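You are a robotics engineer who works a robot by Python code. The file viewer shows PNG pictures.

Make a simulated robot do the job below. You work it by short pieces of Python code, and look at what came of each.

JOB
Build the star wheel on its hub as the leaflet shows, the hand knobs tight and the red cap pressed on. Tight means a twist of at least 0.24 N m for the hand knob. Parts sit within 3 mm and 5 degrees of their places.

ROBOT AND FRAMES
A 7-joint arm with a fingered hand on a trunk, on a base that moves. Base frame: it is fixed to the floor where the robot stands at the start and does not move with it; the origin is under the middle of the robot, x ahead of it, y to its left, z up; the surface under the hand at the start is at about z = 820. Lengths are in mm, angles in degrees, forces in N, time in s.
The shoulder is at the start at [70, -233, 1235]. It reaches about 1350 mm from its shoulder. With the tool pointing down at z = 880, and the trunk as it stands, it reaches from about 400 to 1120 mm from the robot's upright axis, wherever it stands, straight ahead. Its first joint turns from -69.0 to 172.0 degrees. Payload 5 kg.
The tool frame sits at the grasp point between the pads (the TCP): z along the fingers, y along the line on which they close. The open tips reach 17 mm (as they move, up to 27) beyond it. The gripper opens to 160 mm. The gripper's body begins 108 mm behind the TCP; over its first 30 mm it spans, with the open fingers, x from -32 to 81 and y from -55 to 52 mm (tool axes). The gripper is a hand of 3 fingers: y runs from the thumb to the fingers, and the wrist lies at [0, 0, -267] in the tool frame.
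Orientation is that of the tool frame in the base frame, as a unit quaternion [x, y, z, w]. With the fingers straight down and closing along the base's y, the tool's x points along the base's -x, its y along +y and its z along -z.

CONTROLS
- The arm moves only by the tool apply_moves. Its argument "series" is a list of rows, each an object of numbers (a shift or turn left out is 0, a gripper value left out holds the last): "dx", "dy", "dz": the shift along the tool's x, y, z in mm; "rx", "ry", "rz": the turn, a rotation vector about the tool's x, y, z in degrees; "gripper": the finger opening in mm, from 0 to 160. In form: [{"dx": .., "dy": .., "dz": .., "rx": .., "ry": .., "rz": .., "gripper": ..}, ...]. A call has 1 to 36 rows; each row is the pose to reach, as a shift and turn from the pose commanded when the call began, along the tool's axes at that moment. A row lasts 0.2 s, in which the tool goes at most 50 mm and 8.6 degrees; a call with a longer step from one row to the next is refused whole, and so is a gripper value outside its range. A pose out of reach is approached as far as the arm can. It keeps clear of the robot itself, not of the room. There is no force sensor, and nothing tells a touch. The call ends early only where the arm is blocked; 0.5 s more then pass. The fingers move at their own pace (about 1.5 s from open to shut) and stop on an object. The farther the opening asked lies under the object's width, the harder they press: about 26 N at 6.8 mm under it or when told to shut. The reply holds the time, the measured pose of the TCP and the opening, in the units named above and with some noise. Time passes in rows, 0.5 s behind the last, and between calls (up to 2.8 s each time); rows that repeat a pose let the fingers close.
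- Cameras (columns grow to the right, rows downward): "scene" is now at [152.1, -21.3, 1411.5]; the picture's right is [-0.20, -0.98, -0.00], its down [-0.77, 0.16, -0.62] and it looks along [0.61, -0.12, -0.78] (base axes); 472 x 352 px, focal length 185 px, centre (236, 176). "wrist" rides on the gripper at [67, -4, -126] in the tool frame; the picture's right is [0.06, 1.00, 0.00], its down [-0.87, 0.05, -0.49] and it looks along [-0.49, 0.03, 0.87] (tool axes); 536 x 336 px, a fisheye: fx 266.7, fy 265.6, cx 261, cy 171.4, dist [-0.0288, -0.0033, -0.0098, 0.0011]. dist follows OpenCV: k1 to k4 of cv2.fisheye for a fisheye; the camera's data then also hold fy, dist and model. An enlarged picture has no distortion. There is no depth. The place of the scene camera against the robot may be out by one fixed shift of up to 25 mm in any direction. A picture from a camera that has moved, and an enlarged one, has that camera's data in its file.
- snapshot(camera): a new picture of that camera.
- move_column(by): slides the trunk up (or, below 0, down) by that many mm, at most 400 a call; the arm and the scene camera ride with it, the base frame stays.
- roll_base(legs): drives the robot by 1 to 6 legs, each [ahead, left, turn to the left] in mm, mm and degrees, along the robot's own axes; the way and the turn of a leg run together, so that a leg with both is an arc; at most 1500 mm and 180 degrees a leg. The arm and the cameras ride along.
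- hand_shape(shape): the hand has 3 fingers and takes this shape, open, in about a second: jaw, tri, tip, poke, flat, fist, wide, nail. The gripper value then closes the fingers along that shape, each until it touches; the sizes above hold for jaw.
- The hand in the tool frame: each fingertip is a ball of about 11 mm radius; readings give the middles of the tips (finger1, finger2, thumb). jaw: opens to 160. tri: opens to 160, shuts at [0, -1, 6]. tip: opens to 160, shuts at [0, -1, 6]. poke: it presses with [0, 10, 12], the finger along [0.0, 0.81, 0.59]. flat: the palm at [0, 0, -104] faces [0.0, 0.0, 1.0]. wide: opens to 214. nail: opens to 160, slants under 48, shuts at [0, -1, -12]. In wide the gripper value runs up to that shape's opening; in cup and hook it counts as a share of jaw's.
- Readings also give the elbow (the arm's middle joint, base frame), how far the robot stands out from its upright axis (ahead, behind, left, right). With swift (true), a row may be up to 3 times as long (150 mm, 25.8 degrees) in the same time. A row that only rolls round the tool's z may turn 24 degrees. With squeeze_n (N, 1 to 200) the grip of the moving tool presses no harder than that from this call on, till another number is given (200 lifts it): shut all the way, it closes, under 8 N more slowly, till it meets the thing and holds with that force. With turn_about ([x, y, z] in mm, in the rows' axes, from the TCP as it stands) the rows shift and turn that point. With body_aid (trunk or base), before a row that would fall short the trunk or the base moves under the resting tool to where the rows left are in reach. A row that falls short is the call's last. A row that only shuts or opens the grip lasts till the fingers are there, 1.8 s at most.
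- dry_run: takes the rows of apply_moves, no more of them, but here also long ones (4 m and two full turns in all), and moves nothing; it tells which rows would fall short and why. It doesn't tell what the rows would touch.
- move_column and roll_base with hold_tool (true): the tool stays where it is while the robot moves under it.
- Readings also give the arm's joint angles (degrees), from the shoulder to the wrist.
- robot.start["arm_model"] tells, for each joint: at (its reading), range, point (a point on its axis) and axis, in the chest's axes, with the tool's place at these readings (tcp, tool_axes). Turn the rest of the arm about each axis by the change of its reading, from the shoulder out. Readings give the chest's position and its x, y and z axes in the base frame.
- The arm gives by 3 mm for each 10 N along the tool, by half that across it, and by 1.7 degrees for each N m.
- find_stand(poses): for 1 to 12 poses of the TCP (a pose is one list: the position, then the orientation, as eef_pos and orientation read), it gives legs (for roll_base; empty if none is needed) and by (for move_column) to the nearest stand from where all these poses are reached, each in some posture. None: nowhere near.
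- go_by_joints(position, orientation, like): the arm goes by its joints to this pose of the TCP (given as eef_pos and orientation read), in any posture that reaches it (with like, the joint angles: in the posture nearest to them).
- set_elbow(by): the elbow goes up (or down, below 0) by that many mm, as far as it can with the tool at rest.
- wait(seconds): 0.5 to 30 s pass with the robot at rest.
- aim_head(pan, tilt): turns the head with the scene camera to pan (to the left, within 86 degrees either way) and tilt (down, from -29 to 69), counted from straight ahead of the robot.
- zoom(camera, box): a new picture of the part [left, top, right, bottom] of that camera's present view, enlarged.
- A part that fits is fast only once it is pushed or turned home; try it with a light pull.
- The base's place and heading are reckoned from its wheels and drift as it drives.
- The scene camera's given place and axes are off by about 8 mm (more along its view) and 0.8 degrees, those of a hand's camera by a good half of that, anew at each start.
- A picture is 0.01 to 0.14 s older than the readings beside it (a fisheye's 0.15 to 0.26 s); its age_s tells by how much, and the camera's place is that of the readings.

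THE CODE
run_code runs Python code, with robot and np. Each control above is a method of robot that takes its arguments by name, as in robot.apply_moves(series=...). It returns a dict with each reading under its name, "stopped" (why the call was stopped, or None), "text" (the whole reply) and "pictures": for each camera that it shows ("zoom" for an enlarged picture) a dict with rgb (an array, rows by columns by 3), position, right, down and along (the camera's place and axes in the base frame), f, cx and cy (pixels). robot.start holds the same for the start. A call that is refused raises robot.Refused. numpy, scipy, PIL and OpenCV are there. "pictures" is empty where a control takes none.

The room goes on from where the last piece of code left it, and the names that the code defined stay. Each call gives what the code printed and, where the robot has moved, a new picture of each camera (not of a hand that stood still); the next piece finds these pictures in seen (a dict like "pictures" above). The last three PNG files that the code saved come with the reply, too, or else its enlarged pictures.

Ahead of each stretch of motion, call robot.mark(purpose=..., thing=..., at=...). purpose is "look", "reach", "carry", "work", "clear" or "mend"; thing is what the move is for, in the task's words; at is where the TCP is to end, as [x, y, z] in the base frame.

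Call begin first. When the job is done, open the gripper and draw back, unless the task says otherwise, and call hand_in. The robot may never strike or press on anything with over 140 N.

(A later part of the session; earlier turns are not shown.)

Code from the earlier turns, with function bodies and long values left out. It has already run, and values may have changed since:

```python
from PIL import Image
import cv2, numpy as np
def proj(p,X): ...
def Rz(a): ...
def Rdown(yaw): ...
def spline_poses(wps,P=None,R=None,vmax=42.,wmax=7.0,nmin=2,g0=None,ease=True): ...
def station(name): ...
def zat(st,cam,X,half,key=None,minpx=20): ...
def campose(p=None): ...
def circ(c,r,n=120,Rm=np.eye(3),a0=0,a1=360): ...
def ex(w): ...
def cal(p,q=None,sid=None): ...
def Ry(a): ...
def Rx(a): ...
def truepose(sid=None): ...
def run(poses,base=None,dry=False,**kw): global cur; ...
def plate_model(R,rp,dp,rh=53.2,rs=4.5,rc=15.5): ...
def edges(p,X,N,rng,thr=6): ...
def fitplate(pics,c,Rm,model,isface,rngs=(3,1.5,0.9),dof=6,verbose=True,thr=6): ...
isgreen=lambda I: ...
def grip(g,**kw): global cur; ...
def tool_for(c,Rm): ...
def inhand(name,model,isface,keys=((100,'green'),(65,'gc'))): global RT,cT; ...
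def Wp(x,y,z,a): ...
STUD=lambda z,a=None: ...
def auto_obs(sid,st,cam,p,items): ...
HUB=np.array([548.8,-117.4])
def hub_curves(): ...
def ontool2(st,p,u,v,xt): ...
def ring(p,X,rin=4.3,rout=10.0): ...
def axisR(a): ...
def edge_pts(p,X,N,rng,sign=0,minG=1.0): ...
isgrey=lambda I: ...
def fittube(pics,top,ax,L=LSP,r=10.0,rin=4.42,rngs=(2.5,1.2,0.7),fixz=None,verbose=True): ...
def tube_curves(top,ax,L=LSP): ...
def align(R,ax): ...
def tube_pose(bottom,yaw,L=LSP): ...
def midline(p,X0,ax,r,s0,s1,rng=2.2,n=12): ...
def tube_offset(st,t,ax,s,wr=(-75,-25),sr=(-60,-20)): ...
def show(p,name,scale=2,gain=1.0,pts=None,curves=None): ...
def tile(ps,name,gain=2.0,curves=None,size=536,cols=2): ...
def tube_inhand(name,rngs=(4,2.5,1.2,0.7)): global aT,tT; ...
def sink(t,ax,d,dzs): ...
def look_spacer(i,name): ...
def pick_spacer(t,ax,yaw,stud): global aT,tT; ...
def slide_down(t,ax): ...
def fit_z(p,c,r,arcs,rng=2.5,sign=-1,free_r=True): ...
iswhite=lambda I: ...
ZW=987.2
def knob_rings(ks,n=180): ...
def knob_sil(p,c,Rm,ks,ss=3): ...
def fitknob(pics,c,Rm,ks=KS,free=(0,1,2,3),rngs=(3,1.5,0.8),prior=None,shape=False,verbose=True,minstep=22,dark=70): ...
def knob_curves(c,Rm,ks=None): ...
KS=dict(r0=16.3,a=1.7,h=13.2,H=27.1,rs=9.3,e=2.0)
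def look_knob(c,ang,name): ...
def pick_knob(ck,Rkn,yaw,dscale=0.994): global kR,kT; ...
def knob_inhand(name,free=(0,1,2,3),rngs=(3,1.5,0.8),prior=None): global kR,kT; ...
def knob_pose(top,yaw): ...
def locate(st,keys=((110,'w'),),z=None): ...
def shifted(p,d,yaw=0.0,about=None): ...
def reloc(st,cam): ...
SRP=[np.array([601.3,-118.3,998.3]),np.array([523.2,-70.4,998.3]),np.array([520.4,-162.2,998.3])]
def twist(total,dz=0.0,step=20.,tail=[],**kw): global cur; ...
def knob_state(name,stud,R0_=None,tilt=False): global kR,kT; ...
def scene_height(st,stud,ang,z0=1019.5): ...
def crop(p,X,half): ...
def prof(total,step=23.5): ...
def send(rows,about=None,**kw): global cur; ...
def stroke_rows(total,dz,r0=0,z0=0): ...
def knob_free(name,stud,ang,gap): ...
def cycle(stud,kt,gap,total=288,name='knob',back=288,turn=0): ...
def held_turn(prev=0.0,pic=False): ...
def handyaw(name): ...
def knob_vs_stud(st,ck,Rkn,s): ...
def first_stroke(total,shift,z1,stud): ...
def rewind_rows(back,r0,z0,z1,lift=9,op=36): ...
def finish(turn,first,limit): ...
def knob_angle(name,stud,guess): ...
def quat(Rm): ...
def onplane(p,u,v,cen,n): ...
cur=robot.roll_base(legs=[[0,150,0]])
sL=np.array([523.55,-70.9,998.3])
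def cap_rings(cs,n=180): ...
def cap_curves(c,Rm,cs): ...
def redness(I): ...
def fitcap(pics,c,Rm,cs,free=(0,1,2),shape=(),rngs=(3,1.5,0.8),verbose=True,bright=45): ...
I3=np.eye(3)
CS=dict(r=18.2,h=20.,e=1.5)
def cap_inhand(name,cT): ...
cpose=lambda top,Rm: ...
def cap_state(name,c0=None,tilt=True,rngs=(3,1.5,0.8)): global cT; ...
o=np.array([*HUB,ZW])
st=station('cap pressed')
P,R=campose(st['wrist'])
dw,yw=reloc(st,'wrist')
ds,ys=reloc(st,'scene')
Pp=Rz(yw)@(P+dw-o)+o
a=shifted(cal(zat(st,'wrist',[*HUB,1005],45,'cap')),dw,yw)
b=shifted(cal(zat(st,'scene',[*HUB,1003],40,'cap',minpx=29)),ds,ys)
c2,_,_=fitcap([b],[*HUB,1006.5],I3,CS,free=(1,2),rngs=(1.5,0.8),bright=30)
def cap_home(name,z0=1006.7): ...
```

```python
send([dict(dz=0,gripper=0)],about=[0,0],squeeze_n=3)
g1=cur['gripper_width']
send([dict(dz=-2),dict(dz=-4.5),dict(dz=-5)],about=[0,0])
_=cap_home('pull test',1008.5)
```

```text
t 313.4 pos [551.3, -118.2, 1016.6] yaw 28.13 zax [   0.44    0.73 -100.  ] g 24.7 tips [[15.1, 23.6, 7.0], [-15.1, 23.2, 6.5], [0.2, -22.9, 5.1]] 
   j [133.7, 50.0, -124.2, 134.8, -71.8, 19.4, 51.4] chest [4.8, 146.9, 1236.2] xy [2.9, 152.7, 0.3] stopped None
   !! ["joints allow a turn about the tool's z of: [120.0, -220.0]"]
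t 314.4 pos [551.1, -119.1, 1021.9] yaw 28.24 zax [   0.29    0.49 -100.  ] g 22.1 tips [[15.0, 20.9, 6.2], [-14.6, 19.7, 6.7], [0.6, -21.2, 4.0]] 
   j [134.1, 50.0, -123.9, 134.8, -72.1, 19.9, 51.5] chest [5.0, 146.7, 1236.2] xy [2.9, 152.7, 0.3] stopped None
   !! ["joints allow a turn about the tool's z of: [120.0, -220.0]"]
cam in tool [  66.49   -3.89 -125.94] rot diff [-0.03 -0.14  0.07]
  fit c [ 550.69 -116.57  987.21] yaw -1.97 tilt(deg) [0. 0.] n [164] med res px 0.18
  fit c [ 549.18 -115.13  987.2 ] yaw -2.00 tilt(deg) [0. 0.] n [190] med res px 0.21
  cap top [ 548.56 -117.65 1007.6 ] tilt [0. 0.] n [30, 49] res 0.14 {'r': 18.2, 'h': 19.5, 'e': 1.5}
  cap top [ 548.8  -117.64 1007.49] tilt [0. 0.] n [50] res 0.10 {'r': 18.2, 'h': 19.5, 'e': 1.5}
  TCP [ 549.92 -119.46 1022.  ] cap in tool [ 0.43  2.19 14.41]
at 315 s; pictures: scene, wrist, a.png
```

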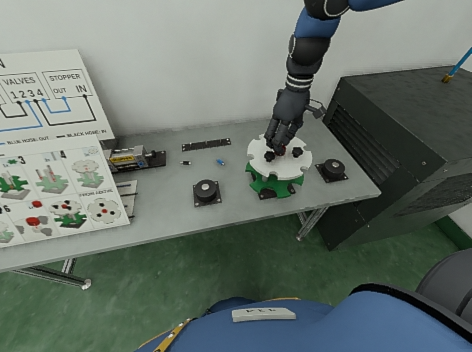

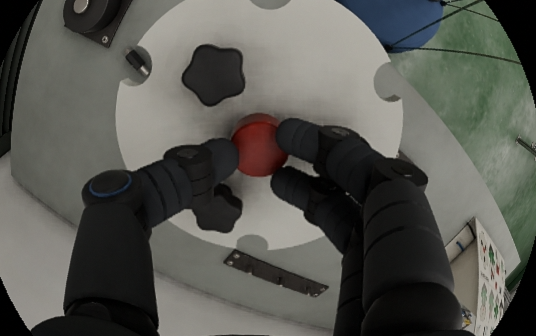

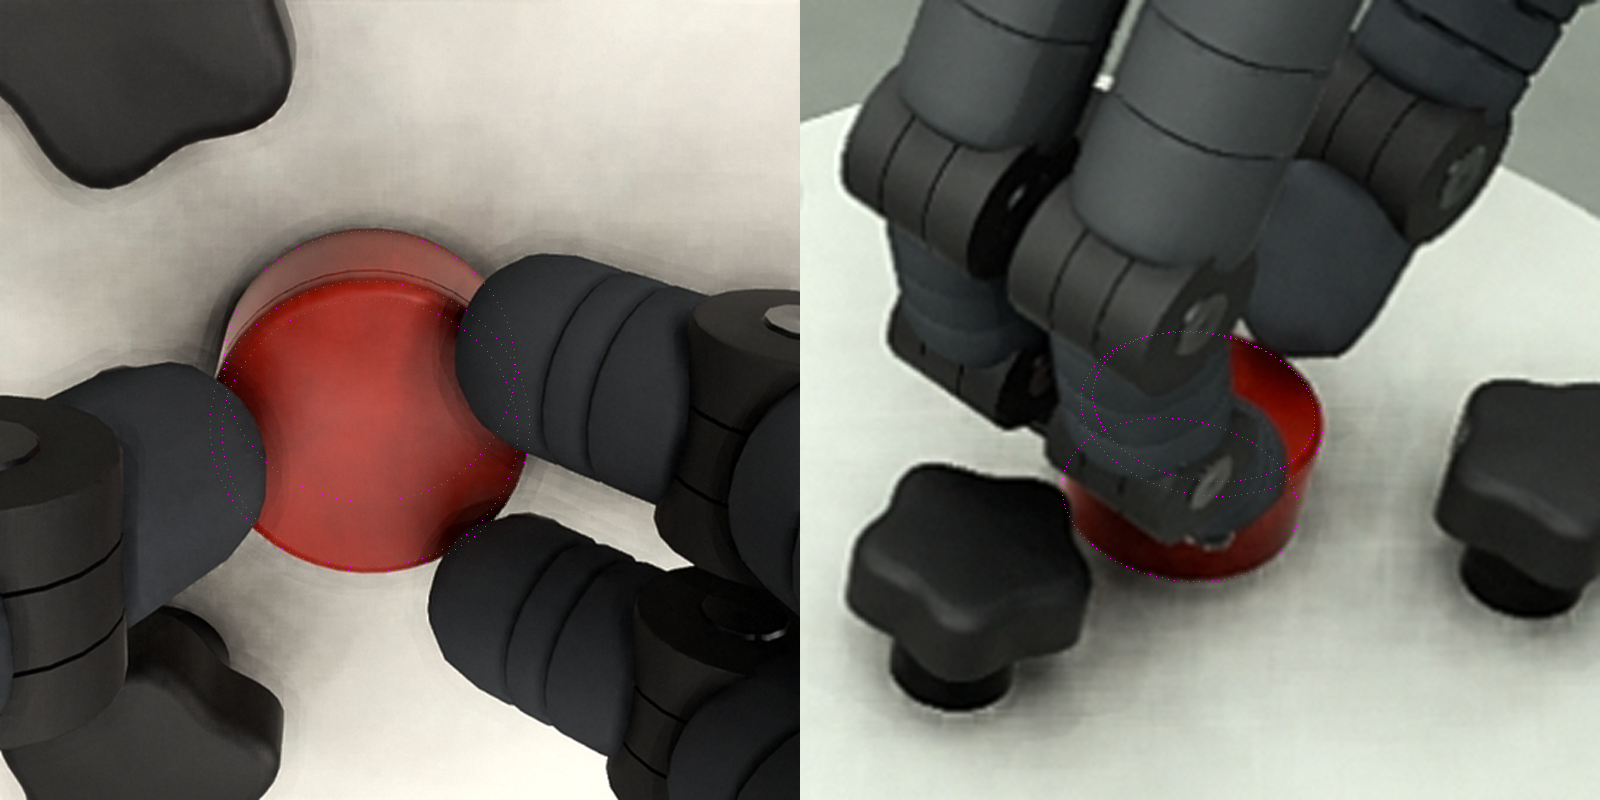

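```python
P,R=campose()
robot.mark(purpose='clear',thing='red cap and star wheel',at=[500,-290,1140])
wps=[(P+[0,0,22],R,34),(P+[-4,-14,62],R,80),(np.array([500,-290,1140.]),Rdown(40),80)]
poses=spline_poses(wps,P,R); poses=[(P+[0,0,3],R,34)]+poses
run(poses,(P,R),squeeze_n=200)
st=station('final')
ps=cal(zat(st,'scene',[*HUB,935],150,'all')); show(ps,'a.png',scale=1400/ps['rgb'].shape[1],gain=1.2)
pw=cal(zat(st,'wrist',[*HUB,945],140,'all')); show(pw,'b.png',scale=1100/pw['rgb'].shape[1],gain=1.4)
ds,ys=reloc(st,'scene'); dw,yw=reloc(st,'wrist')
for nm,sp_,ang in (('knob1',SRP[0],131.3),('knob2',SRP[2],91.2),('knob3',sL,81.5)):
    c=np.r_[sp_[:2],1014.5]
    b=shifted(cal(zat(st,'scene',c-[0,0,12],40,nm,minpx=29)),ds,ys); a=shifted(cal(zat(st,'wrist',c-[0,0,12],35,nm)),dw,yw)
    print(nm); fitknob([a,b],c,Rz(ang),KS,rngs=(2.5,1.2,0.8))
a=shifted(cal(zat(st,'wrist',[*HUB,998],35,'cap')),dw,yw); b=shifted(cal(zat(st,'scene',[*HUB,998],40,'cap',minpx=29)),ds,ys)
_=fitcap([a,b],[*HUB,1007.5],I3,CS,free=(0,1,2,3,4),rngs=(2.5,1.5,0.8),bright=30)
show(st['scene'],'c.png',scale=3)
```

```text
t 317.1 pos [501.4, -286.0, 1141.1] yaw 39.73 zax [   0.12    0.26 -100.  ] g 79.6 tips [[14.8, 49.6, 6.6], [-15.0, 50.1, 6.8], [-0.3, -51.8, 5.6]] 
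   j [166.7, 61.0, -146.3, 131.3, -83.3, 32.5, 15.6] chest [4.9, 145.0, 1236.0] xy [2.9, 152.7, 0.3] stopped None
   !! ['out of reach, approached as far as the arm can: row 9 (row 9: joint 3, 5 at its end (1 is at the shoulder); short by 5.0 mm and 0.0 degrees)', "joints allow a turn about the tool's z of: [150.0, -180.0]"]
   campose [ 502.54 -285.33 1139.95] yaw 39.73 err to goal [ 2.54  4.67 -0.05] [-0.01 -0.07 -0.27]
cam in tool [  65.49   -3.93 -124.97] rot diff [0.13 0.1  0.  ]
  fit c [ 549.35 -114.56  987.2 ] yaw -1.97 tilt(deg) [0. 0.] n [228] med res px 0.20
  fit c [ 552.4  -116.58  984.93] yaw -1.84 tilt(deg) [0. 0.] n [133] med res px 0.21
knob1
  knob top [ 601.39 -118.68 1014.62] lobe 131.5 tilt [0. 0.] n [134, 140] res 0.26 {}
knob2
  knob top [ 520.84 -162.75 1014.53] lobe 91.4 tilt [0. 0.] n [63, 140] res 0.26 {}
knob3
  knob top [ 522.86  -71.19 1014.64] lobe 81.3 tilt [0. 0.] n [39, 133] res 0.24 {}
  cap top [ 548.14 -117.42 1008.16] tilt [-0.52  0.36] n [68, 95] res 0.15 {'r': 18.2, 'h': 19.5, 'e': 1.5}
at 317 s; pictures: scene, wrist, a.png, b.png, c.png
```

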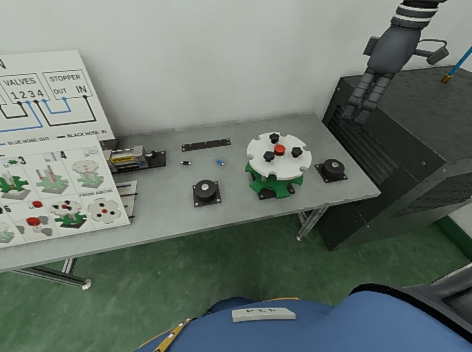

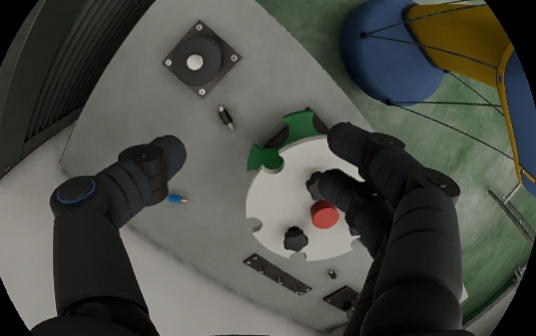

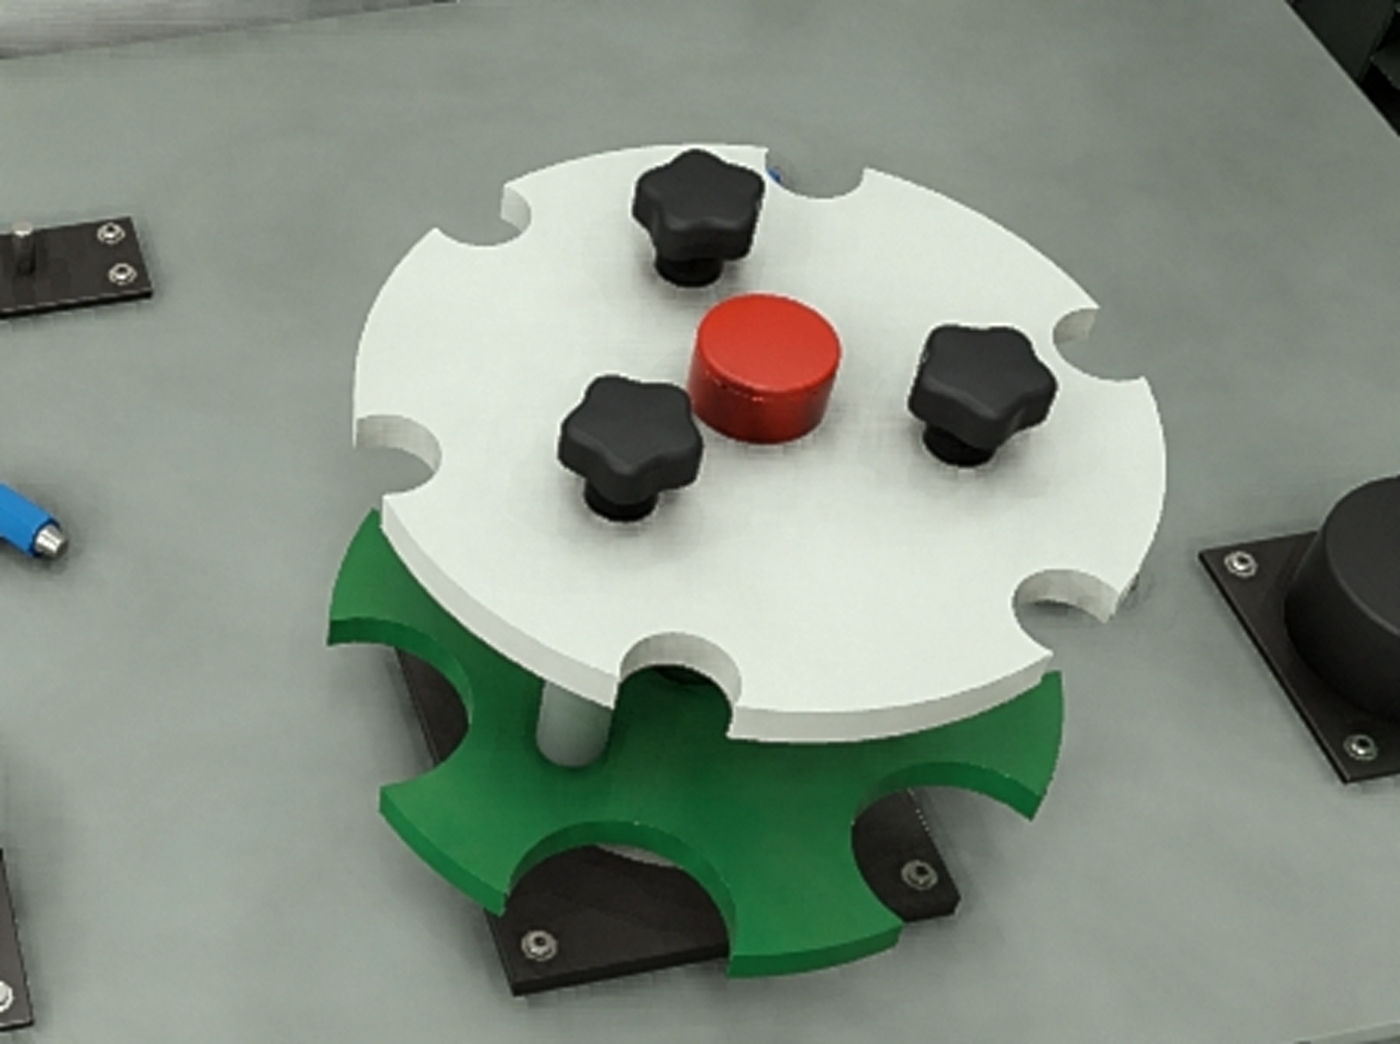

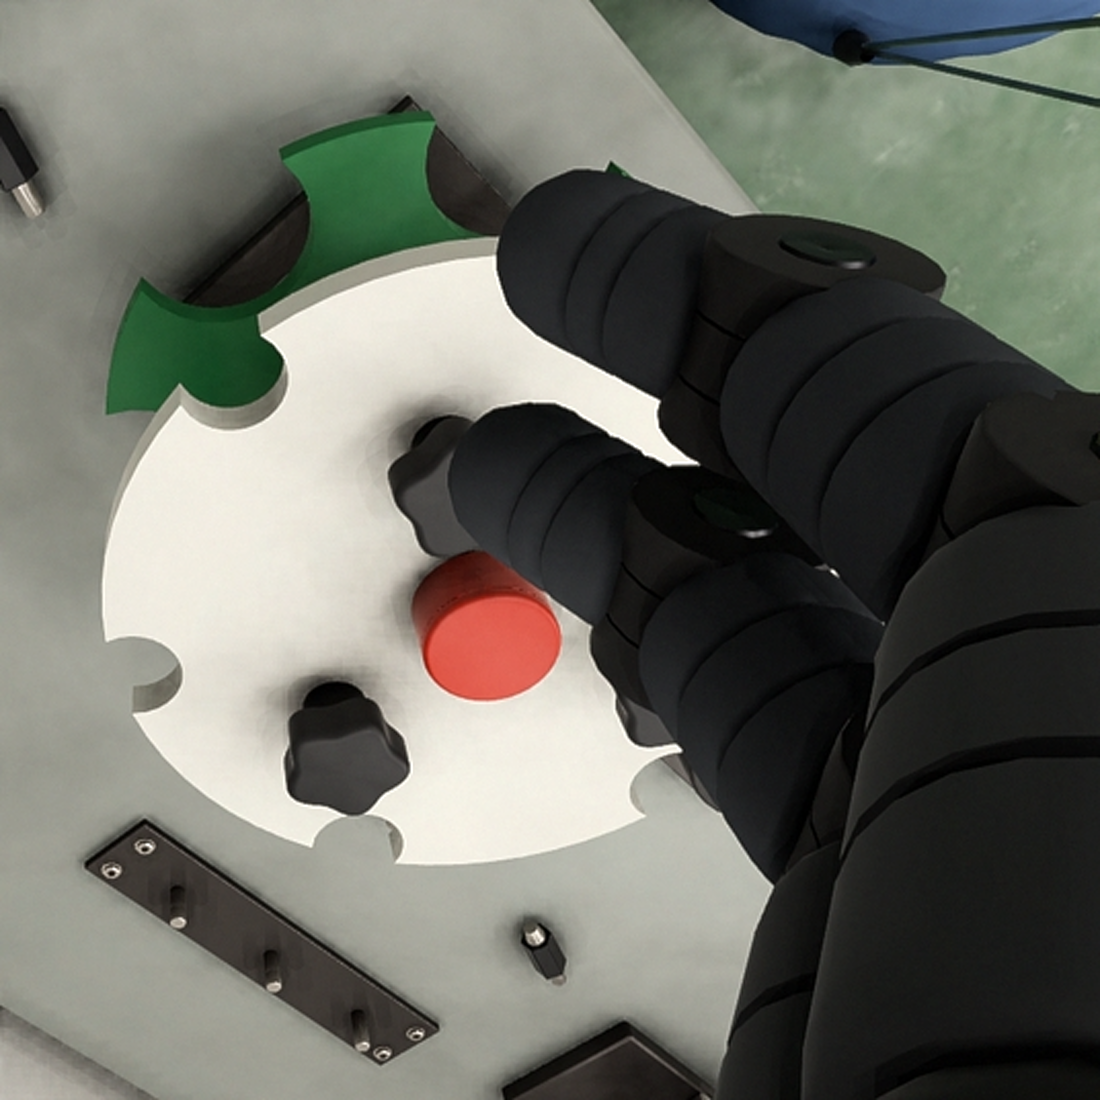

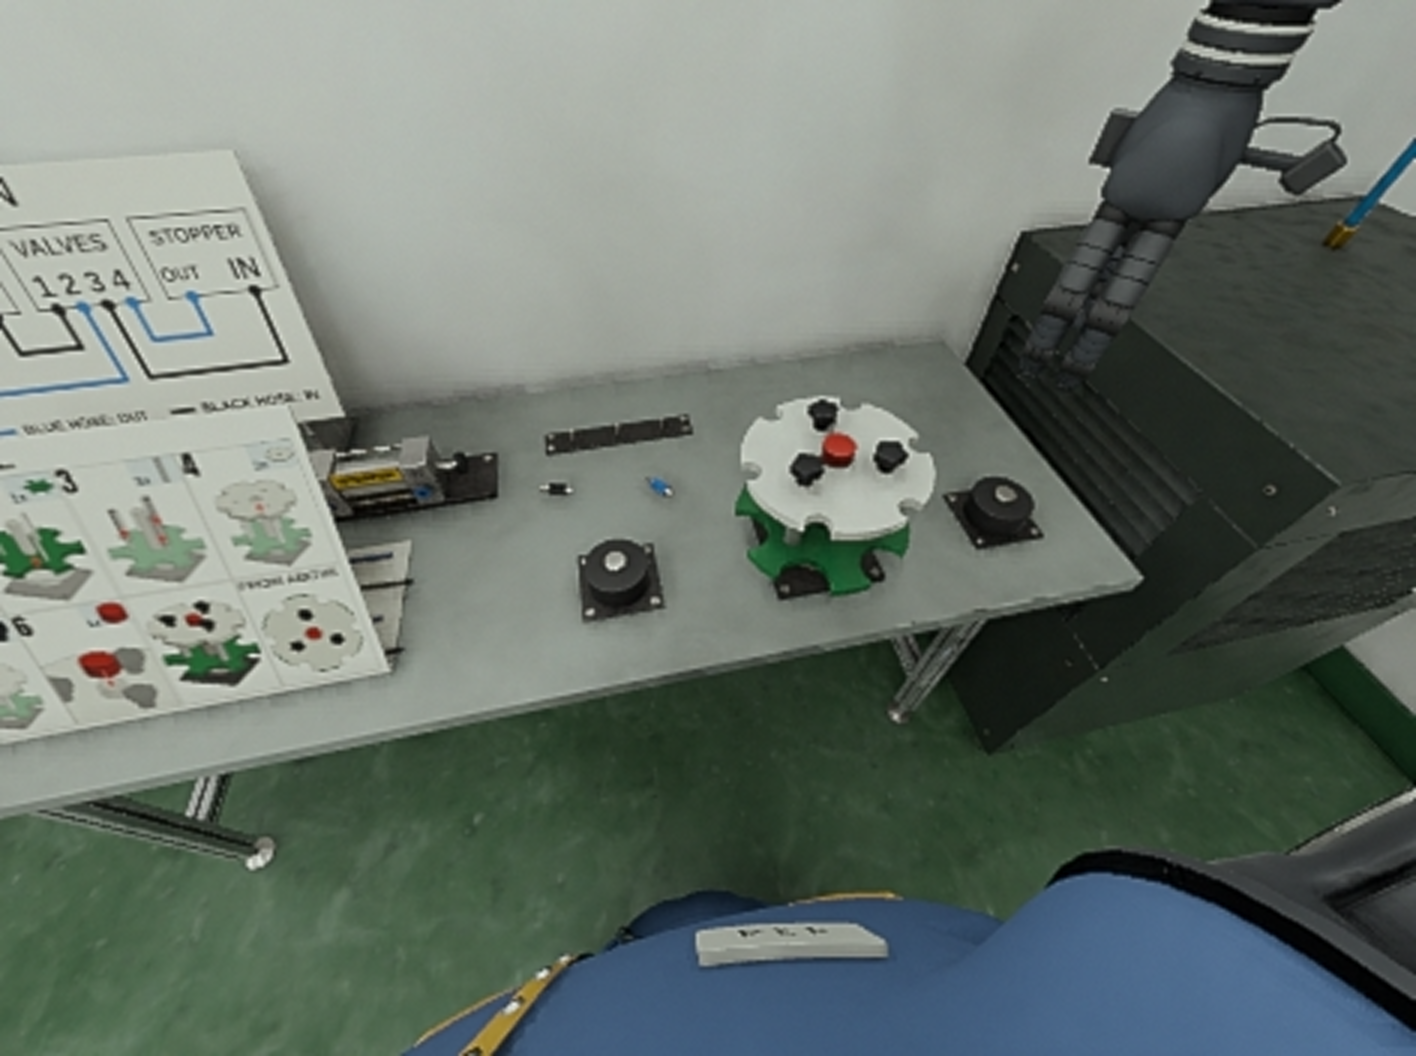

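```python
p0=cal(robot.start['pictures']['scene']); p1=cal(st['scene'])
def topv(p,z=828):
    xs=np.arange(980,400,-0.8); ys=np.arange(520,-520,-0.8); X,Y=np.meshgrid(xs,ys,indexing='ij')
    uv=proj(p,np.stack([X.ravel(),Y.ravel(),np.full(X.size,z)],1)).reshape(*X.shape,2).astype(np.float32)
    return cv2.remap(np.ascontiguousarray(p['rgb']).astype(np.uint8),uv[...,0]-0.5,uv[...,1]-0.5,cv2.INTER_CUBIC)
Image.fromarray(np.vstack([topv(p0),topv(p1)])).save('a.png')
print(cur['text'])
```

```text
clock: 317.1
eef_pos: [501.4, -286.0, 1141.1]
orientation: [-0.34, 0.941, 0.001, 0.001]
gripper_width: 79.6
shape: jaw
fingertips: [[14.8, 49.6, 6.6], [-15.0, 50.1, 6.8], [-0.3, -51.8, 5.6]]
joint angles: [166.7, 61.0, -146.3, 131.3, -83.3, 32.5, 15.6]
elbow: [167.9, -563.0, 1514.3]
out of reach, approached as far as the arm can: row 9 (row 9: joint 3, 5 at its end (1 is at the shoulder); short by 5.0 mm and 0.0 degrees)
joints allow a turn about the tool's z of: [150.0, -180.0]
trunk travel left (down, up): [-625.0, 315.0]
robot x, y, heading: [2.9, 152.7, 0.3]
stands out: [570.0, 280.0, 280.0, 821.0]
chest position: [4.9, 145.0, 1236.0]
chest axes: [[1.0, -0.0002, -0.0025], [0.0002, 1.0, 0.0053], [0.0025, -0.0053, 1.0]]
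head pan, tilt: [-13.9, 51.0]
at 317 s; pictures: a.png
```

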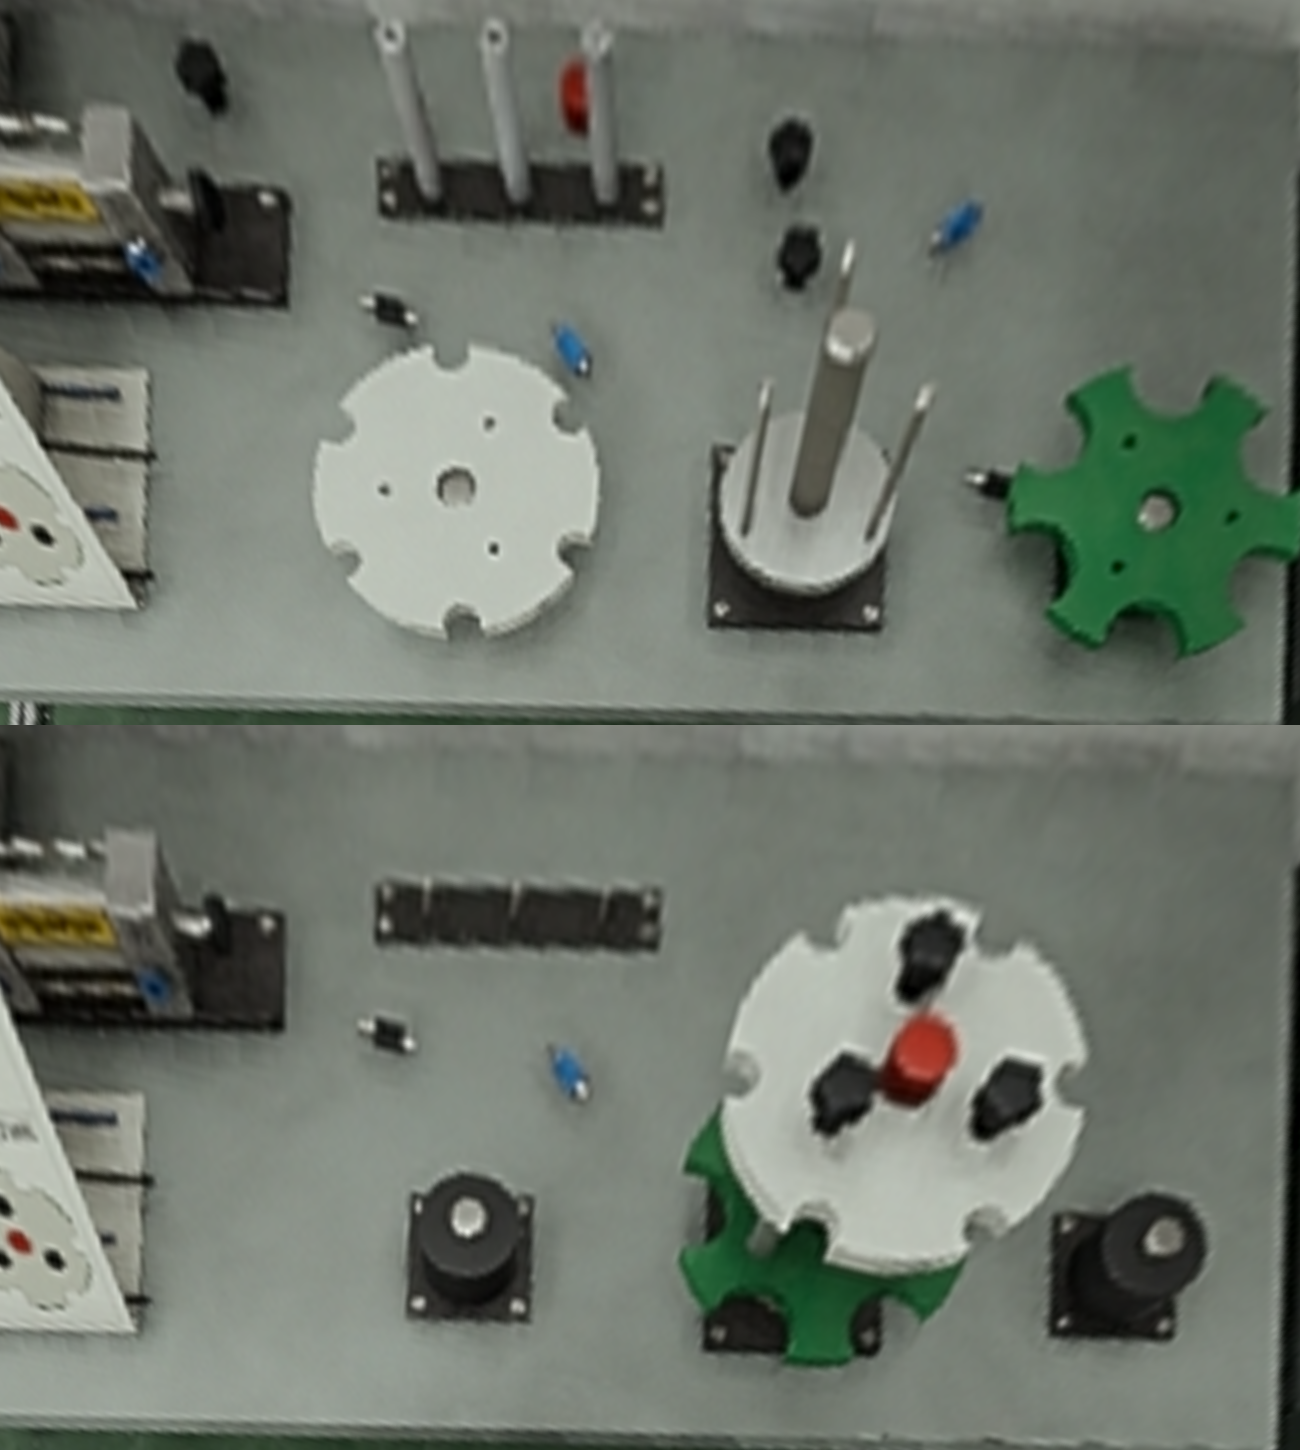

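Request:
hand_in()

```text
Handed in.
```

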